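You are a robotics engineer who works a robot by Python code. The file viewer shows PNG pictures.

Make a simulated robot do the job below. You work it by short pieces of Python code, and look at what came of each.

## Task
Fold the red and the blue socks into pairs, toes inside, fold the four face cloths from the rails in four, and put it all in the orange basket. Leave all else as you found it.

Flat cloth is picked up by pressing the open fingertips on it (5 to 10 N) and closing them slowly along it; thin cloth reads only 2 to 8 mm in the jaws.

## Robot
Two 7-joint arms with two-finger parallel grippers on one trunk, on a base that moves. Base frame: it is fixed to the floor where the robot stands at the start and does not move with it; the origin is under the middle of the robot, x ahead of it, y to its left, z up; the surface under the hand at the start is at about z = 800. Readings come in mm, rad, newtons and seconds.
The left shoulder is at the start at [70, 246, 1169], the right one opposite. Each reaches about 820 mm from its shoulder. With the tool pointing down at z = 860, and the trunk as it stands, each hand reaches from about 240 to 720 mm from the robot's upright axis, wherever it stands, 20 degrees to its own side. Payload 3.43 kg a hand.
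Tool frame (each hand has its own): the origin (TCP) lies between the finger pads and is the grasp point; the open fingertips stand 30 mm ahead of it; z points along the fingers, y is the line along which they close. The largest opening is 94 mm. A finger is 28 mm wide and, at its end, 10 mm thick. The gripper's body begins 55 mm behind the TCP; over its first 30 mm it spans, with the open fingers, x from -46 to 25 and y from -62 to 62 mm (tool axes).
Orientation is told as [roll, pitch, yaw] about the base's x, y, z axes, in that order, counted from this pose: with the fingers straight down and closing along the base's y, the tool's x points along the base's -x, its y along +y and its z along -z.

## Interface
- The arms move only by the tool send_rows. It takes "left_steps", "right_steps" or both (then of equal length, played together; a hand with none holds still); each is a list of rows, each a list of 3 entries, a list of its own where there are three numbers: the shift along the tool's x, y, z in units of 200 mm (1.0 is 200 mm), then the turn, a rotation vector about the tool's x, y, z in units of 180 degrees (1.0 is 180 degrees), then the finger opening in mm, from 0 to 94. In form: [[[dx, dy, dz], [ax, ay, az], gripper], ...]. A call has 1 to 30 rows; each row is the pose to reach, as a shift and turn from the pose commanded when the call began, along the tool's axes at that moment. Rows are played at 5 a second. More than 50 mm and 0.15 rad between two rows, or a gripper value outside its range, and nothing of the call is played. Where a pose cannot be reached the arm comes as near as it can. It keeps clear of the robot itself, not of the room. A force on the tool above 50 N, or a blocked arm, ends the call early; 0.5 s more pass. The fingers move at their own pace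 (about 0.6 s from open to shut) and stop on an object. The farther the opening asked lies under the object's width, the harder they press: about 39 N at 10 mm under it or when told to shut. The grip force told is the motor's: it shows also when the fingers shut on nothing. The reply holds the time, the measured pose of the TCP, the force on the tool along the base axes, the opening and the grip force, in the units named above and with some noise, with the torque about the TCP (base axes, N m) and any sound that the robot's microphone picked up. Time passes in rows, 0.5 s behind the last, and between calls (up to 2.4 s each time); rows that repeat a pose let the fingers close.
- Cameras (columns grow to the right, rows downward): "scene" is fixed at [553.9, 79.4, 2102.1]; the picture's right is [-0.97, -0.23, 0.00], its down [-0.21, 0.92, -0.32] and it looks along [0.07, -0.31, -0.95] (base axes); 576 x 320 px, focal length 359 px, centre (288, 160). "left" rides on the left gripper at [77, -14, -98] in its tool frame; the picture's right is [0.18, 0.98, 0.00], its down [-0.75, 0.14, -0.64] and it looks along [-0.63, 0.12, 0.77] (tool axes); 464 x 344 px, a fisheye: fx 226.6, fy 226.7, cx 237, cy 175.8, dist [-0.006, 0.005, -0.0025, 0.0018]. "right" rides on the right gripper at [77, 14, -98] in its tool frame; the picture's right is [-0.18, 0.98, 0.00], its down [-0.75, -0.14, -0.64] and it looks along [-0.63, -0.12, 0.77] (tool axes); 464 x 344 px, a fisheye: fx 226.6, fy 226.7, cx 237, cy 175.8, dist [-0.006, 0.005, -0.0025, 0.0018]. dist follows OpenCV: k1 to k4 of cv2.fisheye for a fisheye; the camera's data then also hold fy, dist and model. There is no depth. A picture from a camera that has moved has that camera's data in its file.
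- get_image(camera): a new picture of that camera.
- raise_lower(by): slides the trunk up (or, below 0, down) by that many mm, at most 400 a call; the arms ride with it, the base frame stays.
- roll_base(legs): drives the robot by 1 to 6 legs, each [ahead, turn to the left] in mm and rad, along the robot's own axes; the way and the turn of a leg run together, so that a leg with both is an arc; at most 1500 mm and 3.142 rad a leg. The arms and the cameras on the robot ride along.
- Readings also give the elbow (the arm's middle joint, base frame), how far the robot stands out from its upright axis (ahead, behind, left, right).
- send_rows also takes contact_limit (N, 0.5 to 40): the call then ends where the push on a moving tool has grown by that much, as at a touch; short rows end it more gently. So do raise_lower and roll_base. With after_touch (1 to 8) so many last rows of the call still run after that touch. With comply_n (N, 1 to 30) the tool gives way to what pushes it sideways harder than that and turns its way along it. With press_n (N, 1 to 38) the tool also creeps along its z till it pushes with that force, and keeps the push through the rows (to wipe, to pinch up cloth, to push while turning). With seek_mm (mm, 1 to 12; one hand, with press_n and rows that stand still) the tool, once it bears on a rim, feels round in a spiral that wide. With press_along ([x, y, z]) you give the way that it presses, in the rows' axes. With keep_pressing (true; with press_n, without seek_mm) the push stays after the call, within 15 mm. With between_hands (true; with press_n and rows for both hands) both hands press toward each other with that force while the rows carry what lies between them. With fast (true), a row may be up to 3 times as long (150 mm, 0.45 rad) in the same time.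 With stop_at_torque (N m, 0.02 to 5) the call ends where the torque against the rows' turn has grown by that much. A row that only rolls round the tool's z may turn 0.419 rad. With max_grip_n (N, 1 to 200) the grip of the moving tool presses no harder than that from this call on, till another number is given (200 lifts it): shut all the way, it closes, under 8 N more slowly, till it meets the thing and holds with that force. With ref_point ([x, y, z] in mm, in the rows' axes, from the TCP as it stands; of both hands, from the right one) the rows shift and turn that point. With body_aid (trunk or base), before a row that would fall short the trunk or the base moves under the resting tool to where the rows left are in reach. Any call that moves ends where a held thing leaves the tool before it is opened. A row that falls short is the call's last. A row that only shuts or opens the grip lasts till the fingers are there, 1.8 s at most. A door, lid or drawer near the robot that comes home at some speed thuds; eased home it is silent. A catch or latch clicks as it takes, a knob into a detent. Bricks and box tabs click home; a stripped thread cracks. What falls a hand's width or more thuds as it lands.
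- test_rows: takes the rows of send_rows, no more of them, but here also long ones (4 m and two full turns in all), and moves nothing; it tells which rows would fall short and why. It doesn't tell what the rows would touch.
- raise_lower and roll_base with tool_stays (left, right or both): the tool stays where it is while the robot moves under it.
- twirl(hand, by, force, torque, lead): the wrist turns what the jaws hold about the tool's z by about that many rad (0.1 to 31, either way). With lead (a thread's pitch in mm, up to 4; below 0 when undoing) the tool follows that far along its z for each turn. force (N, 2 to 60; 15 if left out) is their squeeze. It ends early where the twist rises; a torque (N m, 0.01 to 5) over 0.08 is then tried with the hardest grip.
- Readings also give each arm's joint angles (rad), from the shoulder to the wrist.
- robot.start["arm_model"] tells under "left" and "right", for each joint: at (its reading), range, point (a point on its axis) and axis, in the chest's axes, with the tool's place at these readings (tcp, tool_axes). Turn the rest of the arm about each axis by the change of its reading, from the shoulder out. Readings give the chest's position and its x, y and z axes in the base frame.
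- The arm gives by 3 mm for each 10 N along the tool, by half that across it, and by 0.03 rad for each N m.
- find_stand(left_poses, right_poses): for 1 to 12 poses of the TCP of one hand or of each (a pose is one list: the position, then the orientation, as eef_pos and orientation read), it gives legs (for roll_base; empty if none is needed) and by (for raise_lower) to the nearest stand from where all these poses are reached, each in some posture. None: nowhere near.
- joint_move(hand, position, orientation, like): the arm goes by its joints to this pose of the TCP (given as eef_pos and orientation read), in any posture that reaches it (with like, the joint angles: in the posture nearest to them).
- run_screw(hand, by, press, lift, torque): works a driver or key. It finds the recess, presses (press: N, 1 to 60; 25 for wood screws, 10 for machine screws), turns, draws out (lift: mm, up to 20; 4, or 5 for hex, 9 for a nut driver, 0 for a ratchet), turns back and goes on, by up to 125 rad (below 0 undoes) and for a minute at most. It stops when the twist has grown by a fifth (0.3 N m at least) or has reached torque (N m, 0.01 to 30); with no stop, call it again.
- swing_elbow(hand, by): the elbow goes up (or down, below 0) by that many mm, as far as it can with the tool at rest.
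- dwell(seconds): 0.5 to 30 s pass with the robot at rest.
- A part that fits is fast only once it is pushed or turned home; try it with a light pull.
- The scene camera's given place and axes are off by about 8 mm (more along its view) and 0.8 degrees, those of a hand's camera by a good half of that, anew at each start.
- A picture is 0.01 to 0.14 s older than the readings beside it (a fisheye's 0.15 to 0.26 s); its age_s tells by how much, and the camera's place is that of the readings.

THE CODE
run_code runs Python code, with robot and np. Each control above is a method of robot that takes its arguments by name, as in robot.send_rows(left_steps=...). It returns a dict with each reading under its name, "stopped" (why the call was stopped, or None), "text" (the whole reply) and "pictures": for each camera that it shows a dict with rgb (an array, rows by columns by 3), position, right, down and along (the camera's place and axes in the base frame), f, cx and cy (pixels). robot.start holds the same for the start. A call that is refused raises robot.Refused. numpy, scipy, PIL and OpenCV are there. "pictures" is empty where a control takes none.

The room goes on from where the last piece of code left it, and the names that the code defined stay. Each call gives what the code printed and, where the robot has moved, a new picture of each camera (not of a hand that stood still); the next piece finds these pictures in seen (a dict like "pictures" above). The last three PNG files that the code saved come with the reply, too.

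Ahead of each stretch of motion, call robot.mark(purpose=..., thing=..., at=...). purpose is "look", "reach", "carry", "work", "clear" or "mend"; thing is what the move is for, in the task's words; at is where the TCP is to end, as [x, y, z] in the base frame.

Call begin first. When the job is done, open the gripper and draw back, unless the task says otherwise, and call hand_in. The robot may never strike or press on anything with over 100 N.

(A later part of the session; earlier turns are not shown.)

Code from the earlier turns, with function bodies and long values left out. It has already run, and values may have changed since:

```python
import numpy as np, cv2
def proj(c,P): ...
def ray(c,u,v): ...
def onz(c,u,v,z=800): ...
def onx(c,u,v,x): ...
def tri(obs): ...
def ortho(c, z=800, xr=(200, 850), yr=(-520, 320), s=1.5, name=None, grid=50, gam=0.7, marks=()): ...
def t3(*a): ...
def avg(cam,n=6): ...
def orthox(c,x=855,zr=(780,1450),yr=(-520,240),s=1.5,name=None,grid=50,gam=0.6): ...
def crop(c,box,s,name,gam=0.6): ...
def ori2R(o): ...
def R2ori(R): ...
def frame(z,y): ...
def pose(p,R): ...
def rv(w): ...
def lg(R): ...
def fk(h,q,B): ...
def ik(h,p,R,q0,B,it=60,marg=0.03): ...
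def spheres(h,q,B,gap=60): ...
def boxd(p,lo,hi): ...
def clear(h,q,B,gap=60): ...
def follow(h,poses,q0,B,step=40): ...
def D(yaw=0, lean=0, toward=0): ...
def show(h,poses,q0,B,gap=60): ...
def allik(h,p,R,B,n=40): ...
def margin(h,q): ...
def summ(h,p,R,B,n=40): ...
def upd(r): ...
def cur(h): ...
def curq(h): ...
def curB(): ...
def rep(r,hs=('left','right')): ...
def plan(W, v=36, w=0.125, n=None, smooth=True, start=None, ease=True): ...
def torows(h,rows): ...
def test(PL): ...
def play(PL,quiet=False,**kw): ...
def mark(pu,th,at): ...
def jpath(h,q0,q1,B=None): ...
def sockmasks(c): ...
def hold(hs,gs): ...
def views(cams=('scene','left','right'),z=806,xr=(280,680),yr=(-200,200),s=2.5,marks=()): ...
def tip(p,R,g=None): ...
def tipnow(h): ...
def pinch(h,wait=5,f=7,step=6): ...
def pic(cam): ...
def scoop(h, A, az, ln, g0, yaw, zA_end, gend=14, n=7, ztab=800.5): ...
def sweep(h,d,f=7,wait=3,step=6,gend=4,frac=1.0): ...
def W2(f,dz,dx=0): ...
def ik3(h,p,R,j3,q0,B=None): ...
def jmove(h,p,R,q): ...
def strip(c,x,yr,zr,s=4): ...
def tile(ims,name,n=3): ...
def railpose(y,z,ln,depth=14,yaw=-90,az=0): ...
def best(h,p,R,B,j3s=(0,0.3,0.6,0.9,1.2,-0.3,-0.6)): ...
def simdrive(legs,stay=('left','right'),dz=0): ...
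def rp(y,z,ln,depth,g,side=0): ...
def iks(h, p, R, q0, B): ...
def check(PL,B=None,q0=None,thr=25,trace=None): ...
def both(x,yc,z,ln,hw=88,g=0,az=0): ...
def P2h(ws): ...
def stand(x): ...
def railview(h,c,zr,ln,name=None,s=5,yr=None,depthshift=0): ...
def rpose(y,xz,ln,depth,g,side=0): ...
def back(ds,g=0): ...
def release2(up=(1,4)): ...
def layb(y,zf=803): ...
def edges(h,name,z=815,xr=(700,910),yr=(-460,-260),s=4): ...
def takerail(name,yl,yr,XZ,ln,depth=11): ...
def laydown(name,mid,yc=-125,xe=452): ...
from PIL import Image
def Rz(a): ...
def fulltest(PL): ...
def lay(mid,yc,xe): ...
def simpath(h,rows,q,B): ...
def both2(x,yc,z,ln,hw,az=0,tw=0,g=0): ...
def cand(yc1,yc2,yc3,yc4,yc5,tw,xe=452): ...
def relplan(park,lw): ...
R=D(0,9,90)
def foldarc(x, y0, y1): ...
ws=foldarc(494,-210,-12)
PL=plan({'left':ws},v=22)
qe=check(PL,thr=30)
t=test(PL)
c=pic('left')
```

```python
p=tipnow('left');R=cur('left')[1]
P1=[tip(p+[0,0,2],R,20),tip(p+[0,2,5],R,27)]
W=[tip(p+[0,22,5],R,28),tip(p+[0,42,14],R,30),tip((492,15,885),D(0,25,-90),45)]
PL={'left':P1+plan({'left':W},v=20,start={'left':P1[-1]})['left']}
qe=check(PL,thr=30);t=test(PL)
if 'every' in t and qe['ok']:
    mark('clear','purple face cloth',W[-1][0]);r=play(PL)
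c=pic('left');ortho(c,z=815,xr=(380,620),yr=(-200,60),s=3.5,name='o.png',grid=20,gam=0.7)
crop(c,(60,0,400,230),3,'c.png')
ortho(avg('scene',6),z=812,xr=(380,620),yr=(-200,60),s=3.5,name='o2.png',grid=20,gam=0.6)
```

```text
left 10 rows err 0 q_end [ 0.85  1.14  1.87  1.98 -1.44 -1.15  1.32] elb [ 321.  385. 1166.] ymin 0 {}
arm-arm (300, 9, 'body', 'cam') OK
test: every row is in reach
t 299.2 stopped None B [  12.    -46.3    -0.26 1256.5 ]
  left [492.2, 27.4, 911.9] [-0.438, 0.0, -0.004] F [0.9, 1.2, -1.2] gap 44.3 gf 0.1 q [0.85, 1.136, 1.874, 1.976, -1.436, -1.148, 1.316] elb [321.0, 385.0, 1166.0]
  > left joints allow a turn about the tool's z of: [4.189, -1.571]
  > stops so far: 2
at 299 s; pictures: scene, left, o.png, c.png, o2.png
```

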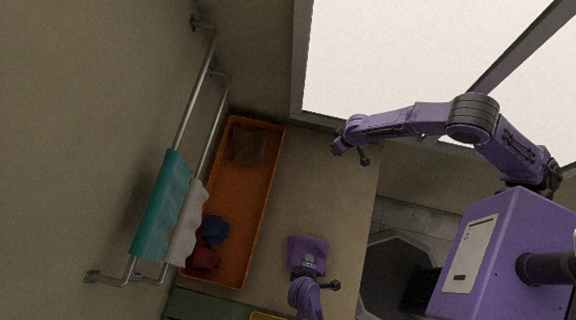

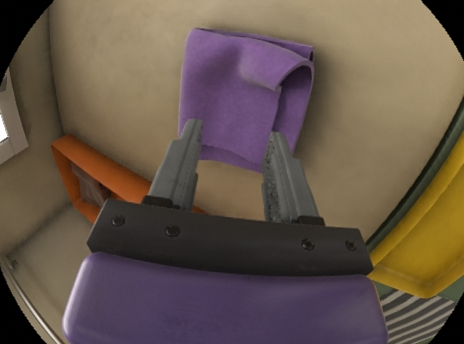

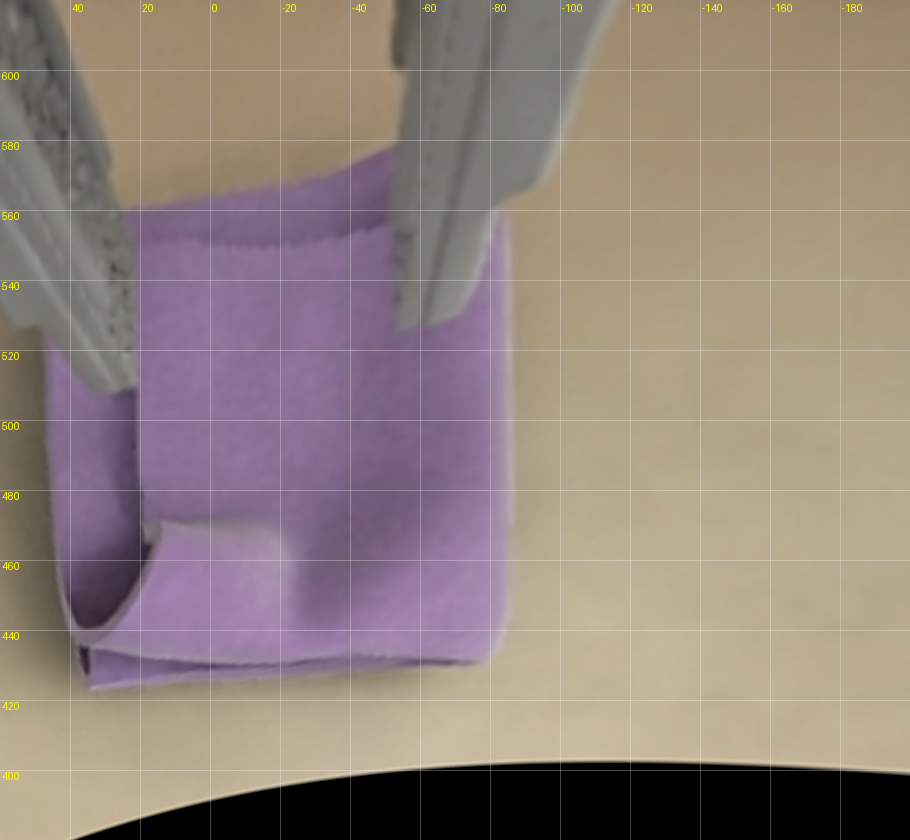

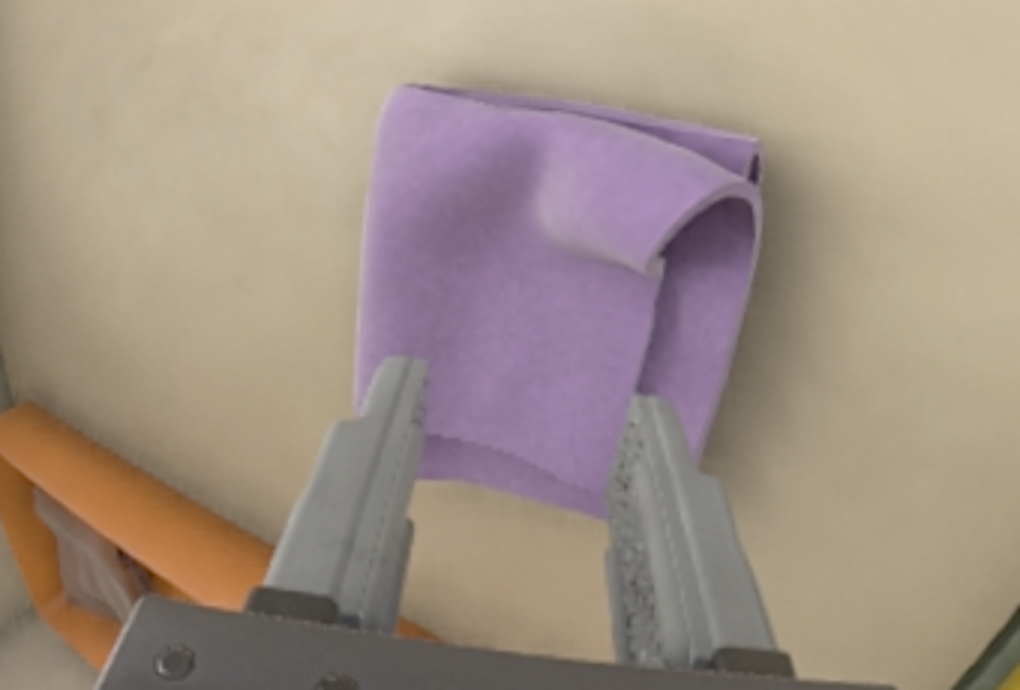

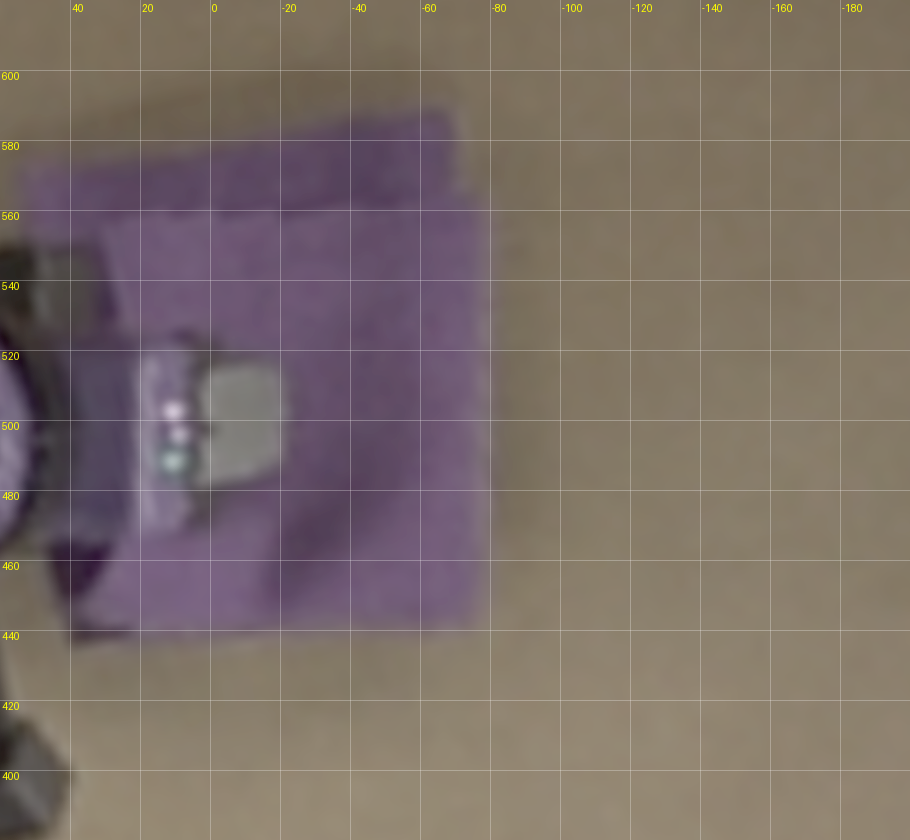

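```python
c=pic('right');crop(c,(232,0,464,170),4,'c.png')
R,p0,rows=scoop('right',(497,-42),90,20,52,0,811,gend=20,n=6)
print(p0,[ (r[0]+30*R[:,2]).round(1) for r in rows])
W={'right':[tip((490,-230,905),D(-15,16,60),45),tip(p0+[0,-12,40],R,52)],'left':[tip((500,70,950),D(-20,20,-60),45),tip((520,130,1020),D(-50,20,-20),50)]}
PL=plan(W,v=34)
s,o=simpath('right',PL['right'],curq('right'),curB());print(s)
for i,x in enumerate(o): print(i,x[4],round(x[2]))
qe=check(PL,thr=40)
S={'right':PL['right'][-1]}
P2=plan({'right':[tip(p0,R,52)]},v=15,start=S)['right']+rows
s,o2=simpath('right',P2,o[-1][4],curB());print(s,o2[-1][4])
S={'right':rows[-1]}
P3=plan({'right':[tip((497,-50,870),D(0,12,90),0),tip((505,-90,960),D(-20,12,70),0),tip((540,-250,995),D(-90,30),0)]},v=30,start=S)['right']
s,o3=simpath('right',P3,o2[-1][4],curB());print(s)
for i,x in enumerate(o3): print(i,x[4],round(x[2]))
```

```text
[497.   -66.43 812.81] [array([497. , -63.9, 811.9]), array([497. , -61.4, 811. ]), array([497. , -58.9, 810.1]), array([497. , -56.4, 809.2]), array([497. , -53.9, 808.3]), array([497. , -51.4, 807.6]), array([497. , -51.4, 807.6]), array([497. , -51.4, 807.6]), array([497. , -51.4, 807.6])]
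jump 0.09 err 0 elbY -340 wall 35 j2min -0.29
0 [ 2.3  -0.14  0.05  1.76  0.22 -0.42  0.48] -321
1 [ 2.28 -0.12  0.11  1.75  0.21 -0.42  0.43] -326
2 [ 2.25 -0.1   0.18  1.74  0.19 -0.41  0.39] -331
3 [ 2.21 -0.09  0.24  1.71  0.18 -0.41  0.34] -336
4 [ 2.15 -0.07  0.31  1.67  0.16 -0.42  0.29] -340
5 [ 2.11 -0.11  0.35  1.61  0.16 -0.45  0.28] -330
6 [ 2.05 -0.15  0.38  1.55  0.16 -0.48  0.29] -318
7 [ 2.   -0.2   0.4   1.47  0.16 -0.51  0.29] -304
8 [ 1.93 -0.25  0.43  1.38  0.15 -0.56  0.31] -292
9 [ 1.87 -0.29  0.45  1.29  0.13 -0.61  0.33] -281
10 [ 1.84 -0.29  0.47  1.25  0.1  -0.63  0.35] -279
right 11 rows err 0 q_end [ 1.84 -0.29  0.47  1.25  0.1  -0.63  0.35] elb [ 302. -279. 1303.] ymin -340 {'frame': (35, 'body')}
left 11 rows err 0 q_end [ 1.05  1.49  2.    2.31 -1.46 -1.52  0.69] elb [ 266.  437. 1242.] ymin 0 {}
arm-arm (163, 10, 'finger', 'body') OK
jump 0.04 err 0 elbY -283 wall 112 j2min -0.30 [ 1.61 -0.27  0.59  1.07 -0.27 -0.66  0.58]
jump 0.12 err 0 elbY -297 wall 112 j2min -0.33
0 [ 1.64 -0.28  0.6   1.1  -0.29 -0.68  0.63] -280
1 [ 1.74 -0.31  0.6   1.15 -0.3  -0.73  0.73] -271
2 [ 1.83 -0.33  0.62  1.2  -0.32 -0.79  0.84] -265
3 [ 1.94 -0.29  0.65  1.29 -0.31 -0.78  0.95] -273
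4 [ 2.04 -0.25  0.66  1.37 -0.28 -0.78  1.05] -284
5 [ 2.11 -0.21  0.65  1.43 -0.25 -0.77  1.12] -291
6 [ 2.16 -0.2   0.62  1.49 -0.25 -0.69  1.19] -295
7 [ 2.21 -0.19  0.59  1.56 -0.24 -0.6   1.25] -297
8 [ 2.26 -0.18  0.55  1.61 -0.23 -0.51  1.32] -297
9 [ 2.31 -0.19  0.51  1.66 -0.22 -0.43  1.38] -295
10 [ 2.35 -0.2   0.47  1.71 -0.2  -0.35  1.44] -291
11 [ 2.39 -0.21  0.43  1.75 -0.17 -0.28  1.5 ] -286
12 [ 2.42 -0.23  0.39  1.78 -0.14 -0.22  1.57] -280
13 [ 2.44 -0.26  0.35  1.81 -0.11 -0.16  1.63] -274
14 [ 2.46 -0.28  0.31  1.83 -0.07 -0.1   1.69] -266
15 [ 2.47 -0.31  0.27  1.85 -0.03 -0.06  1.75] -260
16 [ 2.47 -0.32  0.26  1.85 -0.02 -0.05  1.77] -257
at 299 s; pictures: c.png
```

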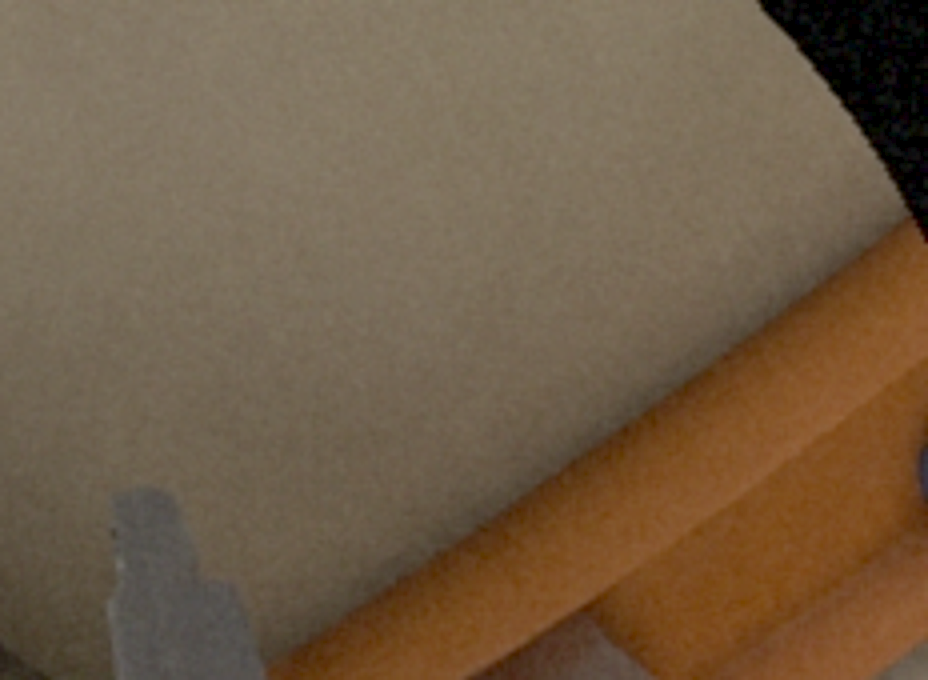

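```python
for h in('left','right'):
    c=robot.start['pictures'][h];print(h,c['position'],c['along'],c['right'])
    a=(255*(c['rgb']/255.)**0.7).astype('uint8')
    Image.fromarray(a).resize((928,688),Image.LANCZOS).save(h+'0.png')
print(robot.start['text'][:900])
a=(255*(pic('left')['rgb']/255.)**0.7).astype('uint8');Image.fromarray(a).resize((928,688),Image.LANCZOS).save('l.png')
```

```text
left [ 344.5   38.1 1504.7] [ 0.63  0.12 -0.77] [-0.18  0.98 -0.  ]
right [ 328.9 -409.3 1531.7] [ 0.63 -0.12 -0.77] [ 0.19  0.98 -0.  ]
time: 0.0
left_eef_pos: [420.7, 52.6, 1407.1]
left_orientation: [-0.002, 0.0, 0.0]
left_contact_force: [0.0, 0.0, 0.0]
left_wrist_torque: [0.0, 0.0, 0.0]
left_finger_gap: 93.9
left_grasp_force: 0.1
left_joint angles: [2.803, 0.019, 0.824, 0.916, 0.81, -2.634, 1.766]
left_elbow: [185.0, 230.0, 1435.0]
right_eef_pos: [406.1, -424.1, 1434.3]
right_orientation: [0.0, -0.004, -0.002]
right_contact_force: [0.0, 0.0, 0.0]
right_wrist_torque: [0.0, 0.0, 0.0]
right_finger_gap: 93.9
right_grasp_force: 0.1
right_joint angles: [2.897, 0.054, -0.606, 0.852, 1.983, 2.831, 1.325]
right_elbow: [163.0, -279.0, 1442.0]
trunk travel left (down, up): [-749.0, 91.0]
robot x, y, heading: [1.2, -0.3, -0.001]
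stands out: [470.0, 270.0, 310.0, 490.0]
chest position: [0.1, -0.1, 1168.6]
chest axes: [[1.0, 0.0, -0.0001], [0.0, 1.0, 0.0001], [0.0001, -0.0001, 1.0]]
at 299 s; pictures: left0.png, right0.png, l.png
```

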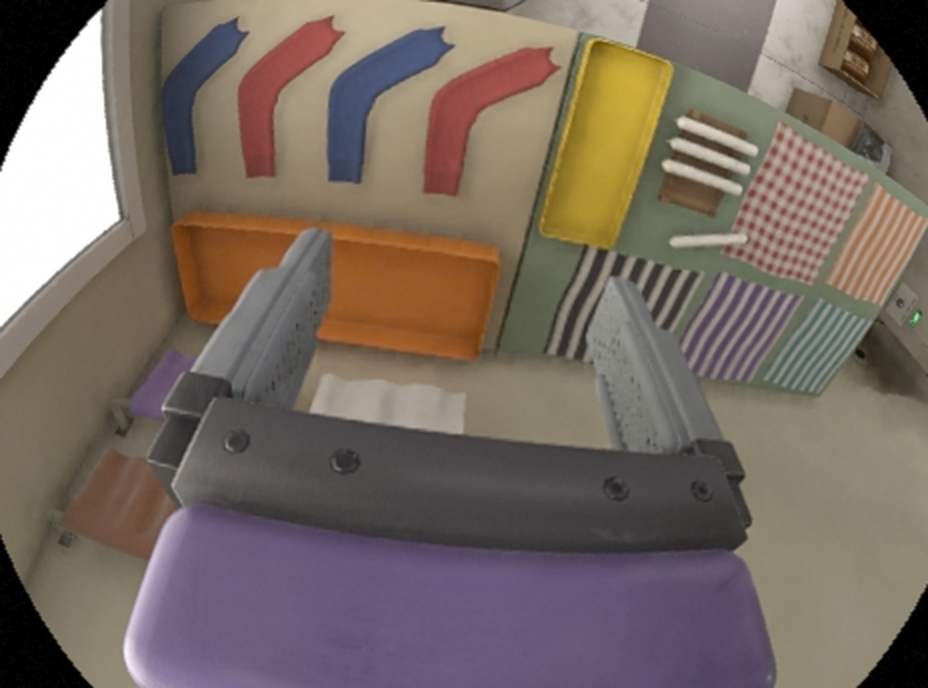

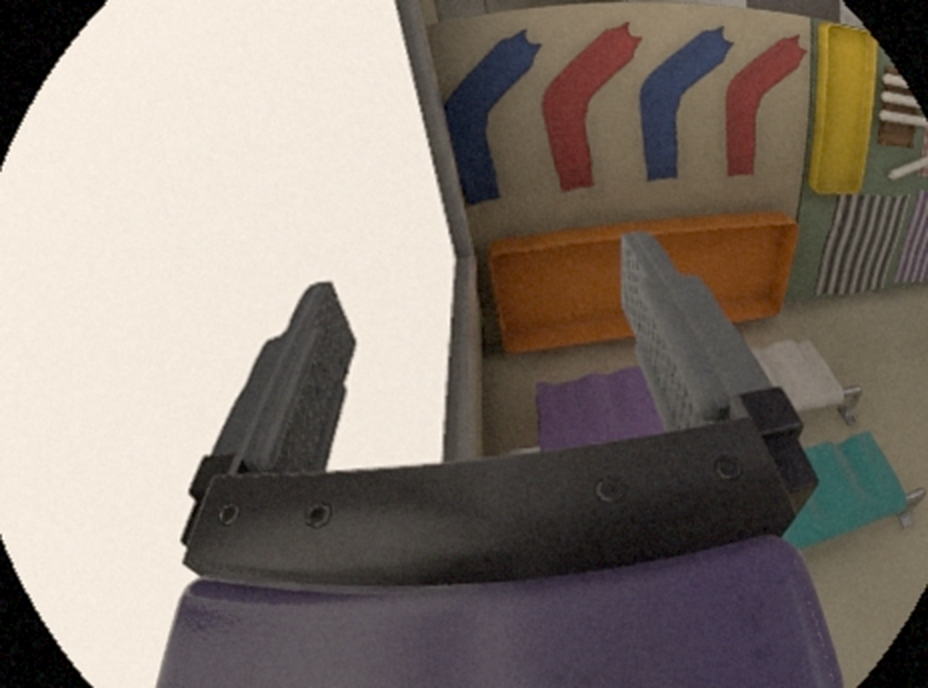

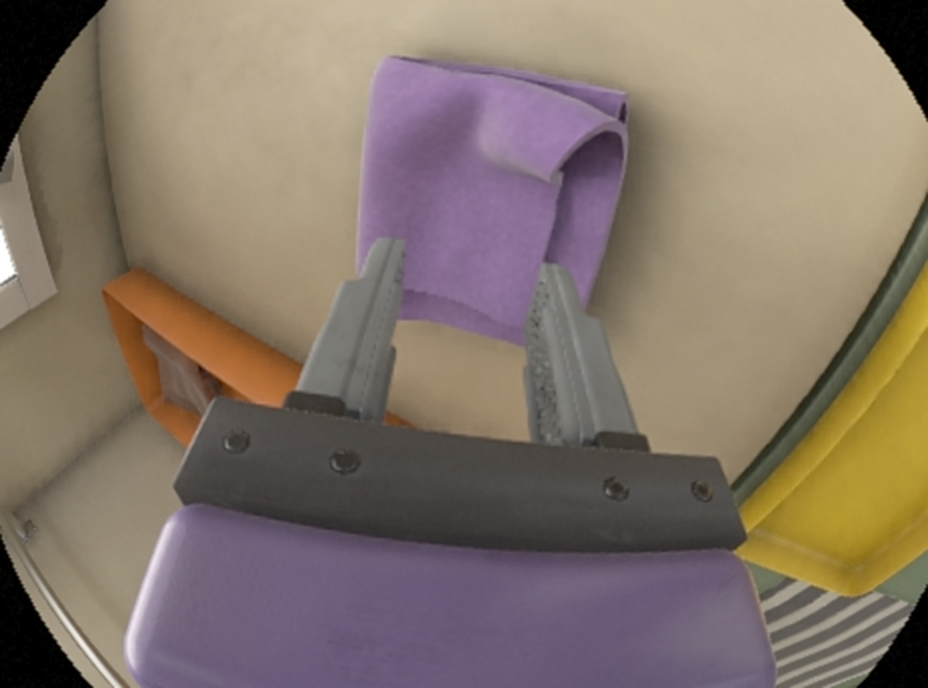

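```python
W={'right':[tip((490,-230,905),D(-15,16,60),45),tip(p0+[0,-12,40],R,52)],'left':[tip((510,70,965),D(-40,18,-45),48),tip((560,100,1060),D(-90,25,0),50)]}
PL=plan(W,v=34)
print(simpath('right',PL['right'],curq('right'),curB())[0],simpath('left',PL['left'],curq('left'),curB())[0])
qe=check(PL,thr=40);t=test(PL)
if 'every' in t and qe['ok']:
    mark('reach','purple face cloth',PL['right'][-1][0]);r=play(PL)
c=pic('right');ortho(c,z=812,xr=(380,620),yr=(-160,100),s=3.5,name='o.png',grid=20,gam=0.7)
crop(c,(130,0,464,230),3,'c.png')
```

```text
jump 0.06 err 0 elbY -340 wall 32 j2min -0.29 jump 0.10 err 0 elbY 387 wall 463 j2min 1.14
right 16 rows err 0 q_end [ 1.83 -0.29  0.48  1.25  0.08 -0.63  0.36] elb [ 302. -280. 1302.] ymin -340 {'frame': (32, 'body')}
left 16 rows err 0 q_end [ 1.18  1.25  1.99  2.22 -1.46 -1.85  0.21] elb [ 322.  401. 1223.] ymin 0 {}
arm-arm (160, 15, 'finger', 'body') OK
test: every row is in reach
t 303.0 stopped None B [  12.1   -46.4    -0.26 1257.  ]
  right [497.8, -88.5, 881.3] [0.349, 0.002, -0.007] F [1.1, -0.7, -0.6] gap 51.1 gf 0.1 q [1.833, -0.293, 0.471, 1.25, 0.094, -0.63, 0.358] elb [302.0, -280.0, 1302.0]
  left [547.6, 100.2, 1087.0] [0.436, 0.0, -1.571] F [-0.3, 0.3, -0.4] gap 50.2 gf 0.0 q [1.18, 1.248, 1.993, 2.224, -1.459, -1.848, 0.209] elb [322.0, 400.0, 1223.0]
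  > left joints allow a turn about the tool's z of: [3.142, -2.793]
  > right joints allow a turn about the tool's z of: [0.873, -4.014]
  > stops so far: 2
at 303 s; pictures: scene, right, left, o.png, c.png
```

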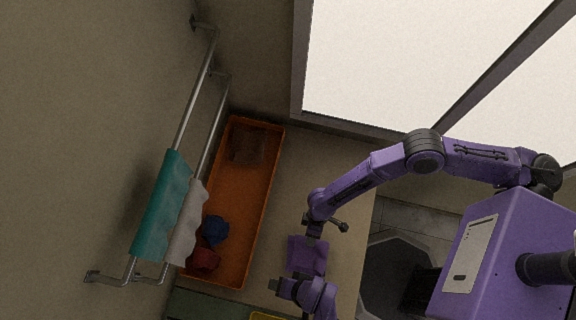

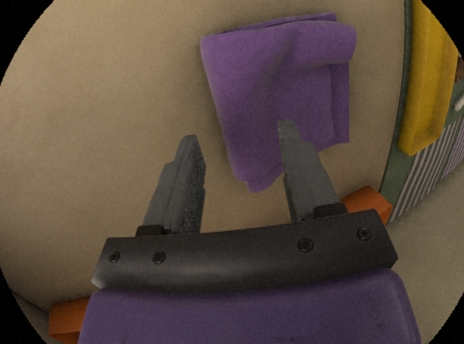

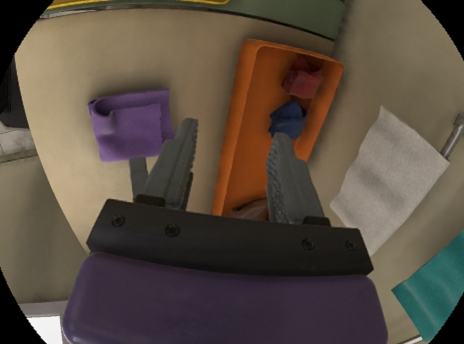

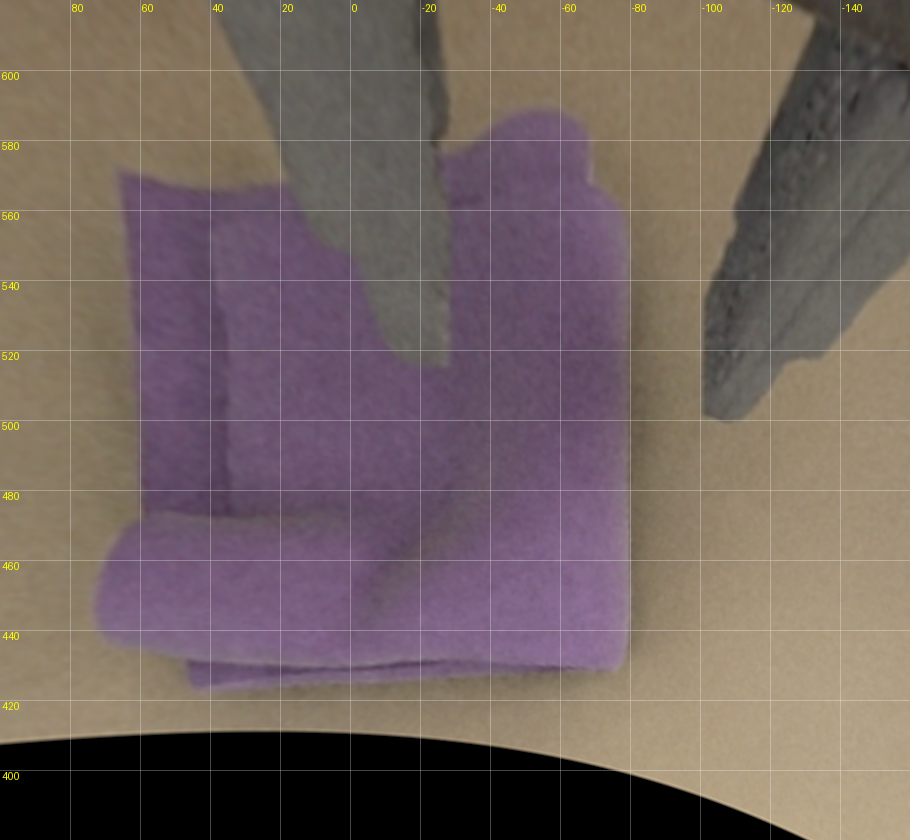

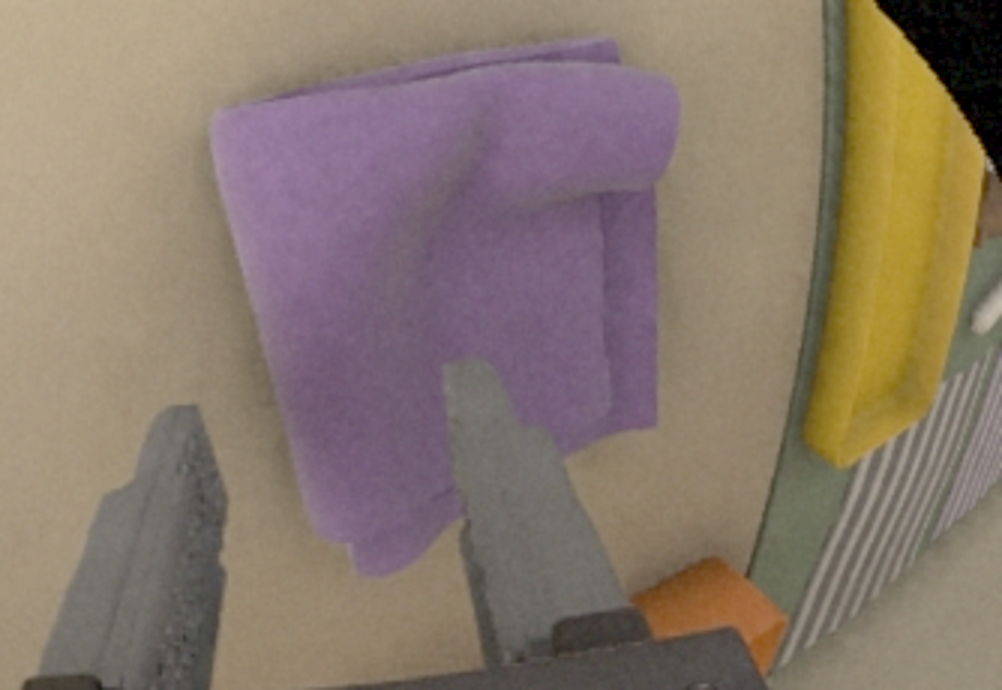

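```python
c=avg('left',4);crop(c,(70,70,200,180),8,'c.png');ortho(c,z=818,xr=(380,620),yr=(-160,100),s=3.5,name='o.png',grid=20,gam=0.7)
```

```text
at 303 s; pictures: c.png, o.png
```

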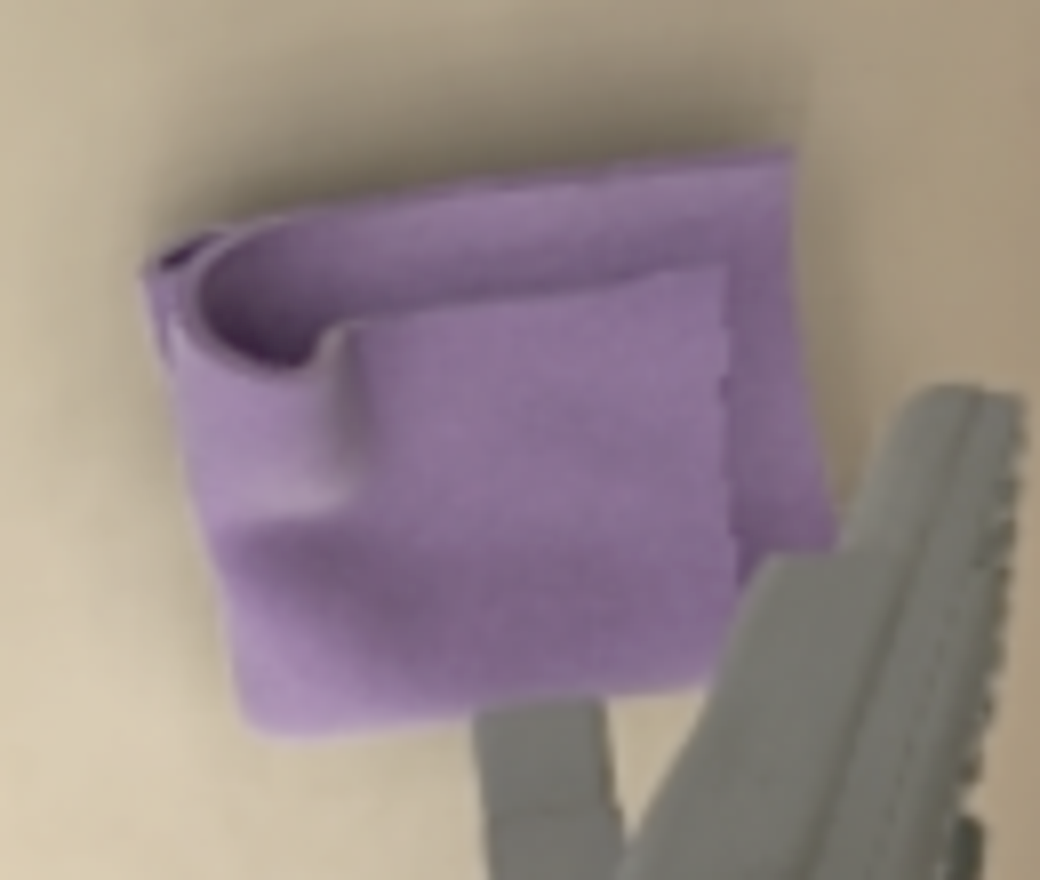

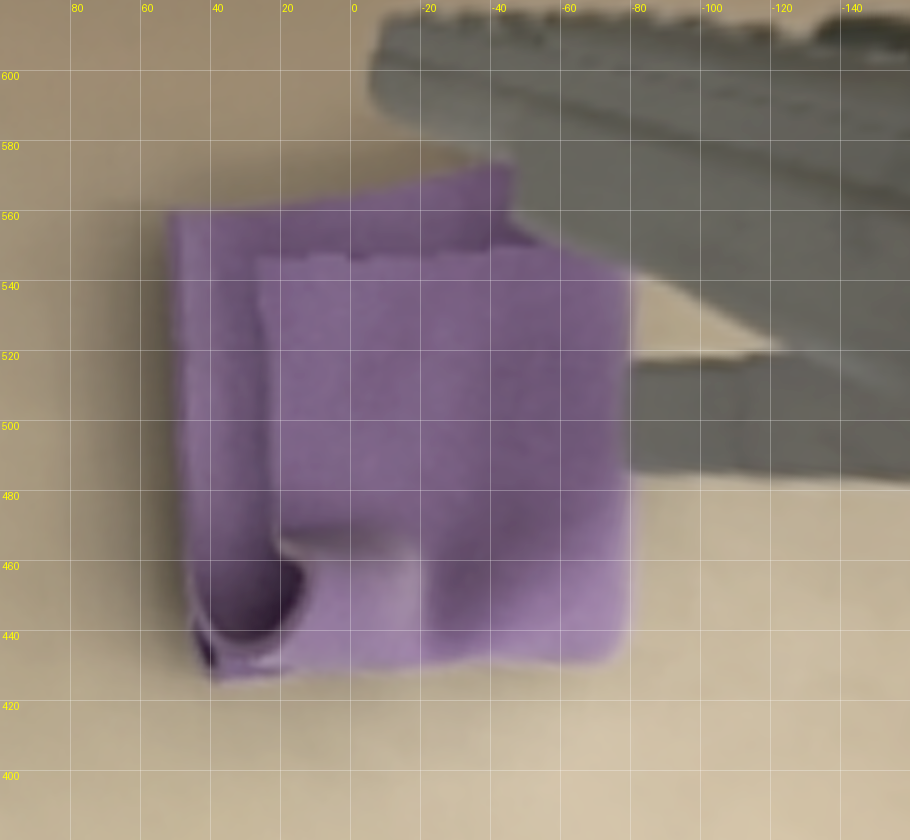

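```python
R,p0,rows=scoop('right',(499,-41),90,20,52,0,811,gend=20,n=6)
P2=plan({'right':[tip(p0,R,52)]},v=15)['right']
PL={'right':P2+rows}
qe=check(PL,thr=10);t=test(PL)
if 'every' in t and qe['ok']:
    mark('reach','purple face cloth',rows[-1][0]);r=play(PL)
c=pic('right');crop(c,(130,0,464,230),3,'c.png')
c=avg('left',3);crop(c,(70,70,200,180),7,'c2.png')
```

```text
right 14 rows err 0 q_end [ 1.6  -0.27  0.6   1.06 -0.28 -0.67  0.58] elb [ 306. -282. 1240.] ymin -282 {}
arm-arm (158, 10, 'body', 'fore') OK
test: every row is in reach
t 306.8 stopped None B [  11.3   -46.5    -0.26 1256.8 ]
  right [500.0, -61.2, 839.1] [0.346, -0.007, 0.002] F [1.5, -1.4, 7.2] gap 11.2 gf 35.7 q [1.634, -0.314, 0.534, 1.066, -0.154, -0.651, 0.513] elb [305.0, -273.0, 1248.0]
  > right joints allow a turn about the tool's z of: [2.618, -4.014]
  > stops so far: 2
at 307 s; pictures: scene, right, c.png, c2.png
```

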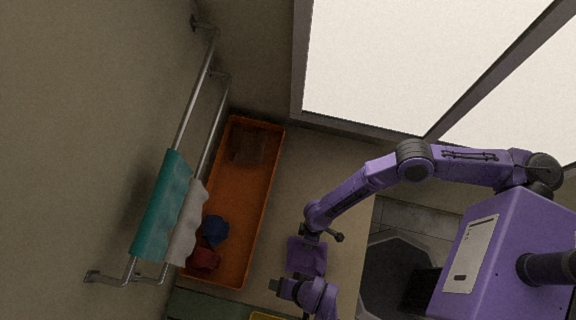

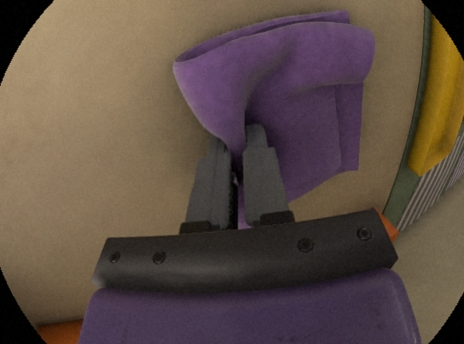

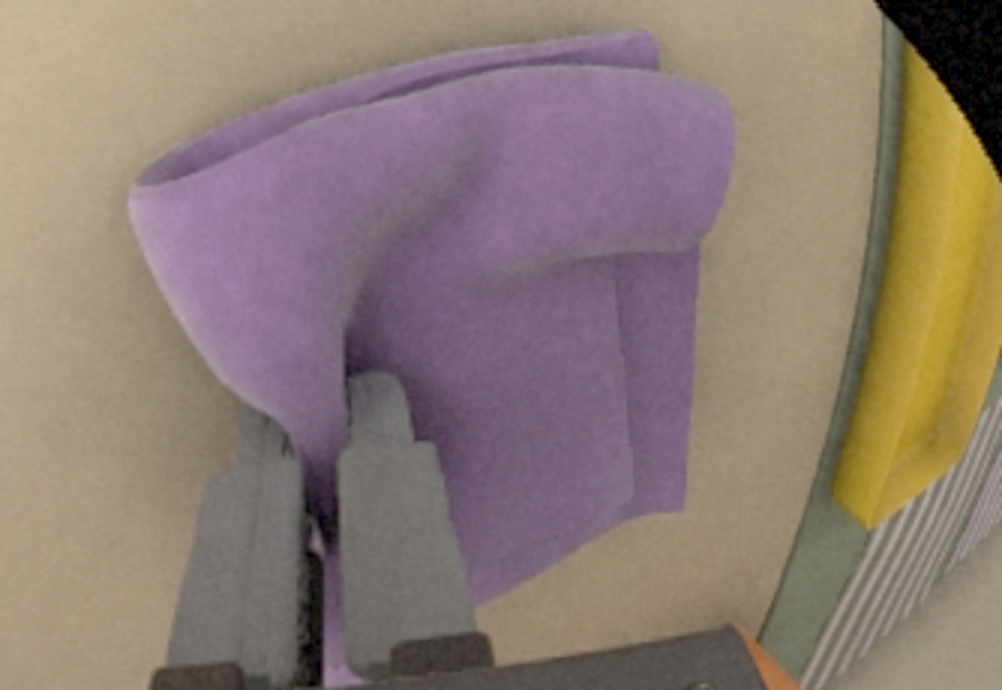

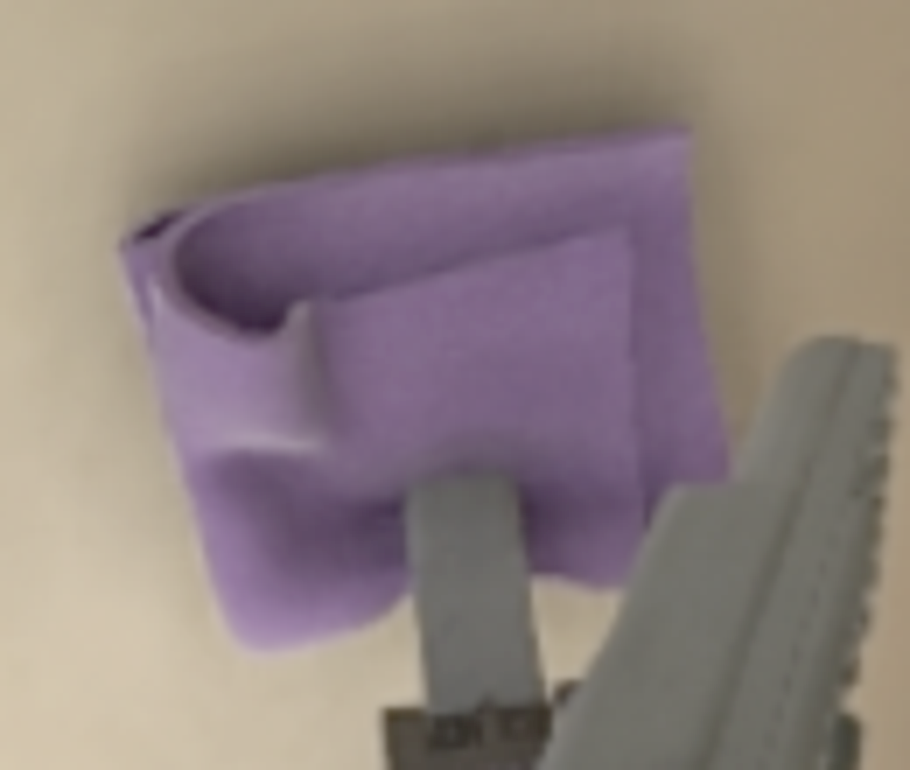

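```python
P3=plan({'right':[tip((499,-42,870),D(0,14,90),0),tip((505,-70,955),D(-20,10,70),0),tip((545,-235,1000),D(-90,16),0)]},v=28)
s,o3=simpath('right',P3['right'],curq('right'),curB());print(s,o3[-1][4])
check(P3,thr=30)
B0=curB();q=o3[-1][4]
for hd in (0.0,0.06):
    B=[B0[0]+130*np.cos(B0[2]),B0[1]+130*np.sin(B0[2]),hd,B0[3]]
    P,Rr=fk('right',q,B)[:2];print('hand after drive',(P+30*Rr[:,2]).round(),'left',fk('left',curq('left'),B)[0].round())
    for tw in (0,10):
        y=-205;d=0
        ws=[tip((770,y+15,1000),D(-90,30,tw*.5),0),tip((835,y,965),D(-90,42,tw),0),tip((850,y,928),D(-90,42,tw),0),tip((818,y,897),D(-90,40,tw),0),tip((780,y,858),D(-90,35,tw),0),tip((750,y,820),D(-90,30,0),0)]
        P4=plan({'right':ws},v=28,start={'right':(P,Rr,0)})
        s,o=simpath('right',P4['right'],q,B);print(hd,tw,s)
        print('   j6',np.round([x[4][5] for x in o],2));print('   j2',np.round([x[4][1] for x in o],2));print('   j5',np.round([x[4][4] for x in o],2))
```

```text
jump 0.15 err 0 elbY -284 wall 112 j2min -0.35 [ 2.37 -0.23  0.33  1.61 -0.09 -0.54  2.03]
right 17 rows err 0 q_end [ 2.37 -0.23  0.33  1.61 -0.09 -0.54  2.03] elb [ 242. -284. 1438.] ymin -284 {}
arm-arm (90, 7, 'body', 'cam') OK
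hand after drive [ 701. -124. 1000.] left [ 616.  201. 1088.]
0.0 0 jump 0.46 err 0 elbY -251 wall 88 j2min -0.40
   j6 [-0.51 -0.41 -0.32 -0.24 -0.14 -0.03  0.04  0.03  0.07  0.12  0.13  0.12  0.11  0.1 ]
   j2 [-0.23 -0.24 -0.26 -0.31 -0.34 -0.38 -0.4  -0.4  -0.4  -0.4  -0.39 -0.39 -0.39 -0.39]
   j5 [-0.11 -0.13 -0.15 -0.16 -0.2  -0.22  0.24  0.33  0.36  0.36  0.38  0.4   0.42  0.44]
0.0 10 jump 0.35 err 0 elbY -265 wall 88 j2min -0.40
   j6 [-0.51 -0.4  -0.3  -0.21 -0.1   0.01  0.09  0.09  0.12  0.17  0.17  0.15  0.11  0.09]
   j2 [-0.23 -0.22 -0.23 -0.25 -0.23 -0.21 -0.21 -0.21 -0.23 -0.26 -0.27 -0.32 -0.4  -0.4 ]
   j5 [-0.11 -0.13 -0.14 -0.14 -0.19 -0.22 -0.25 -0.25 -0.24 -0.23 -0.21 -0.16 -0.03  0.32]
hand after drive [ 703.  -90. 1000.] left [ 598.  229. 1088.]
0.06 0 jump 0.14 err 0 elbY -240 wall 92 j2min -0.40
   j6 [-0.51 -0.41 -0.32 -0.25 -0.19 -0.08  0.02  0.09  0.09  0.12  0.17  0.17  0.16  0.15  0.14]
   j2 [-0.23 -0.22 -0.22 -0.24 -0.28 -0.3  -0.34 -0.38 -0.38 -0.4  -0.4  -0.39 -0.39 -0.38 -0.37]
   j5 [-0.11 -0.13 -0.15 -0.15 -0.14 -0.18 -0.18 -0.16 -0.14 -0.12 -0.01  0.01  0.03  0.05  0.07]
0.06 10 jump 0.11 err 0 elbY -260 wall 92 j2min -0.38
   j6 [-0.51 -0.41 -0.31 -0.23 -0.16 -0.05  0.06  0.14  0.14  0.18  0.22  0.23  0.21  0.16  0.14]
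   j2 [-0.22 -0.2  -0.19 -0.2  -0.22 -0.19 -0.16 -0.16 -0.16 -0.18 -0.21 -0.22 -0.26 -0.35 -0.38]
   j5 [-0.11 -0.13 -0.14 -0.14 -0.13 -0.17 -0.21 -0.23 -0.23 -0.23 -0.22 -0.21 -0.16 -0.07 -0.02]
at 307 s; pictures: none, as the robot has not moved
```

```python
P3=plan({'right':[tip((499,-42,870),D(0,14,90),0),tip((505,-75,960),D(-20,10,70),0),tip((530,-280,1012),D(-90,16),0)]},v=28)
s,o3=simpath('right',P3['right'],curq('right'),curB());print(s,o3[-1][4])
qe=check(P3,thr=30);t=test(P3)
if 'every' in t and qe['ok']:
    mark('carry','purple face cloth',P3['right'][-1][0]);r=play(P3)
c=pic('right');crop(c,(100,0,400,230),3,'c.png')
c=avg('left',3);crop(c,(60,120,260,300),5,'c2.png')
```

```text
jump 0.14 err 0 elbY -302 wall 112 j2min -0.35 [ 2.44 -0.17  0.27  1.71 -0.01 -0.51  1.86]
right 17 rows err 0 q_end [ 2.44 -0.17  0.27  1.71 -0.01 -0.51  1.86] elb [ 228. -302. 1456.] ymin -302 {}
arm-arm (93, 5, 'body', 'body') OK
test: every row is in reach
t 310.7 stopped None B [  12.3   -46.6    -0.26 1257.1 ]
  right [522.4, -280.9, 1036.9] [0.271, 0.0, -1.571] F [-0.6, -0.2, -0.9] gap 9.6 gf 29.6 q [2.429, -0.168, 0.262, 1.7, -0.005, -0.515, 1.855] elb [231.0, -303.0, 1453.0]
  > right joints allow a turn about the tool's z of: [0.698, -5.76]
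  > stops so far: 2
at 311 s; pictures: scene, right, c.png, c2.png
```

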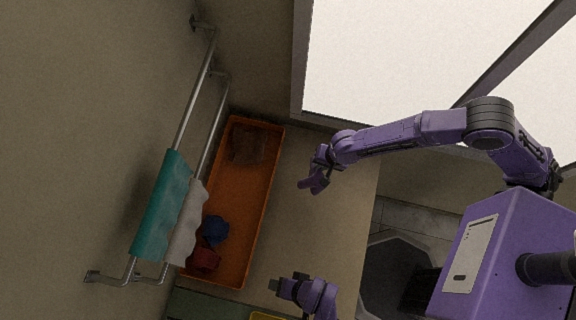

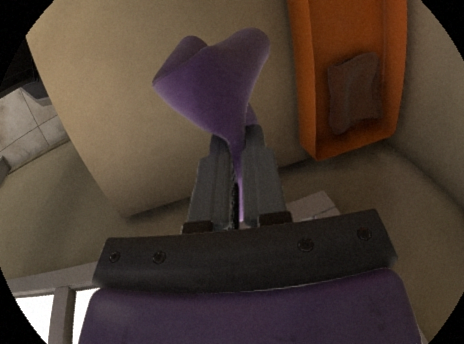

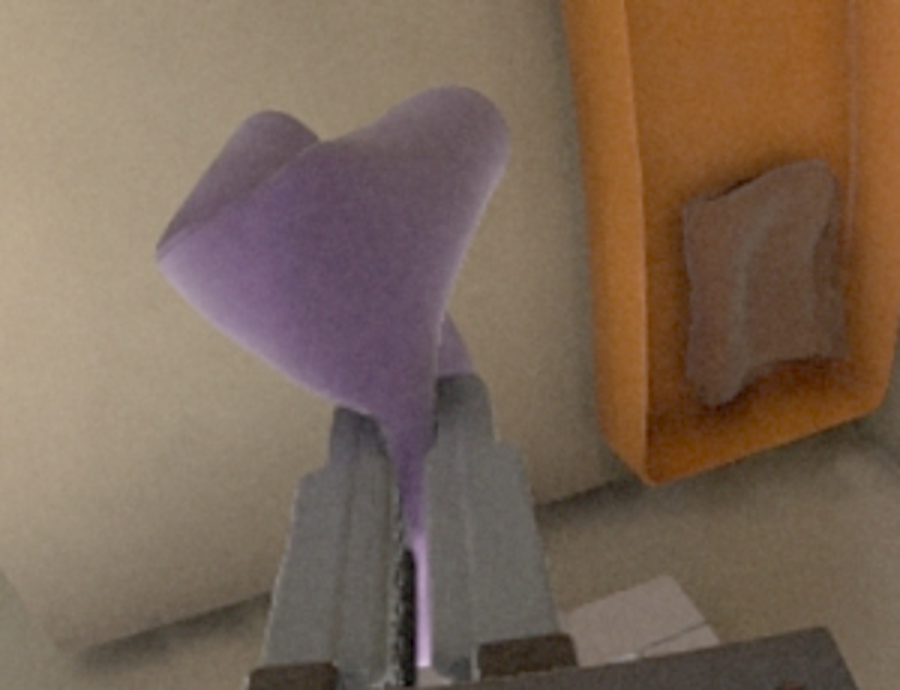

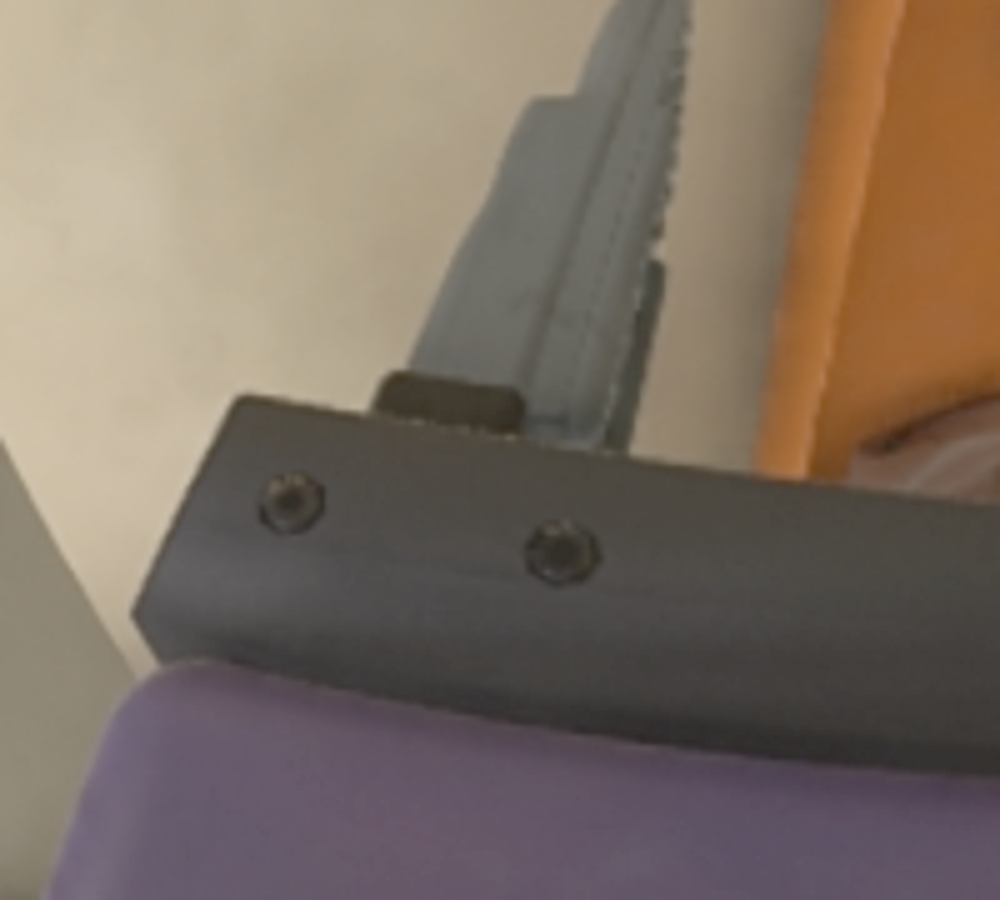

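```python
crop(avg('scene',8),(280,140,360,215),12,'c.png')
B,Q=simdrive([[130,0],[0,0.35]],stay=())
mark('carry','purple face cloth',(750,-205,845))
r=robot.roll_base(legs=[[130,0],[0,0.35]]);rep(r)
crop(avg('scene',8),(215,150,315,240),10,'c2.png')
```

```text
left [ 1.18  1.25  2.    2.23 -1.46 -1.85  0.21] [ 590.  242. 1088.] elb [ 275.  446. 1224.]
right [ 2.43 -0.17  0.26  1.7  -0.01 -0.52  1.85] [ 698. -125. 1038.] elb [ 431. -245. 1454.]
[ 137.85  -80.32    0.09 1257.1 ] {'left err': (0,), 'right err': (0,)}
t 313.9 stopped None B [ 137.4   -79.4     0.09 1257.1 ]
  left [589.3, 242.6, 1086.8] [0.435, 0.0, -1.218] F [0.1, 0.2, 0.2] gap 50.2 gf 0.1 q [1.183, 1.248, 1.99, 2.224, -1.456, -1.848, 0.211] elb [274.0, 446.0, 1224.0]
  right [697.0, -123.0, 1036.3] [0.272, 0.002, -1.222] F [-0.2, -0.1, -0.8] gap 9.6 gf 29.6 q [2.428, -0.168, 0.262, 1.702, -0.003, -0.511, 1.854] elb [431.0, -245.0, 1453.0]
  > stops so far: 2
at 315 s; pictures: scene, right, left, c.png, c2.png
```

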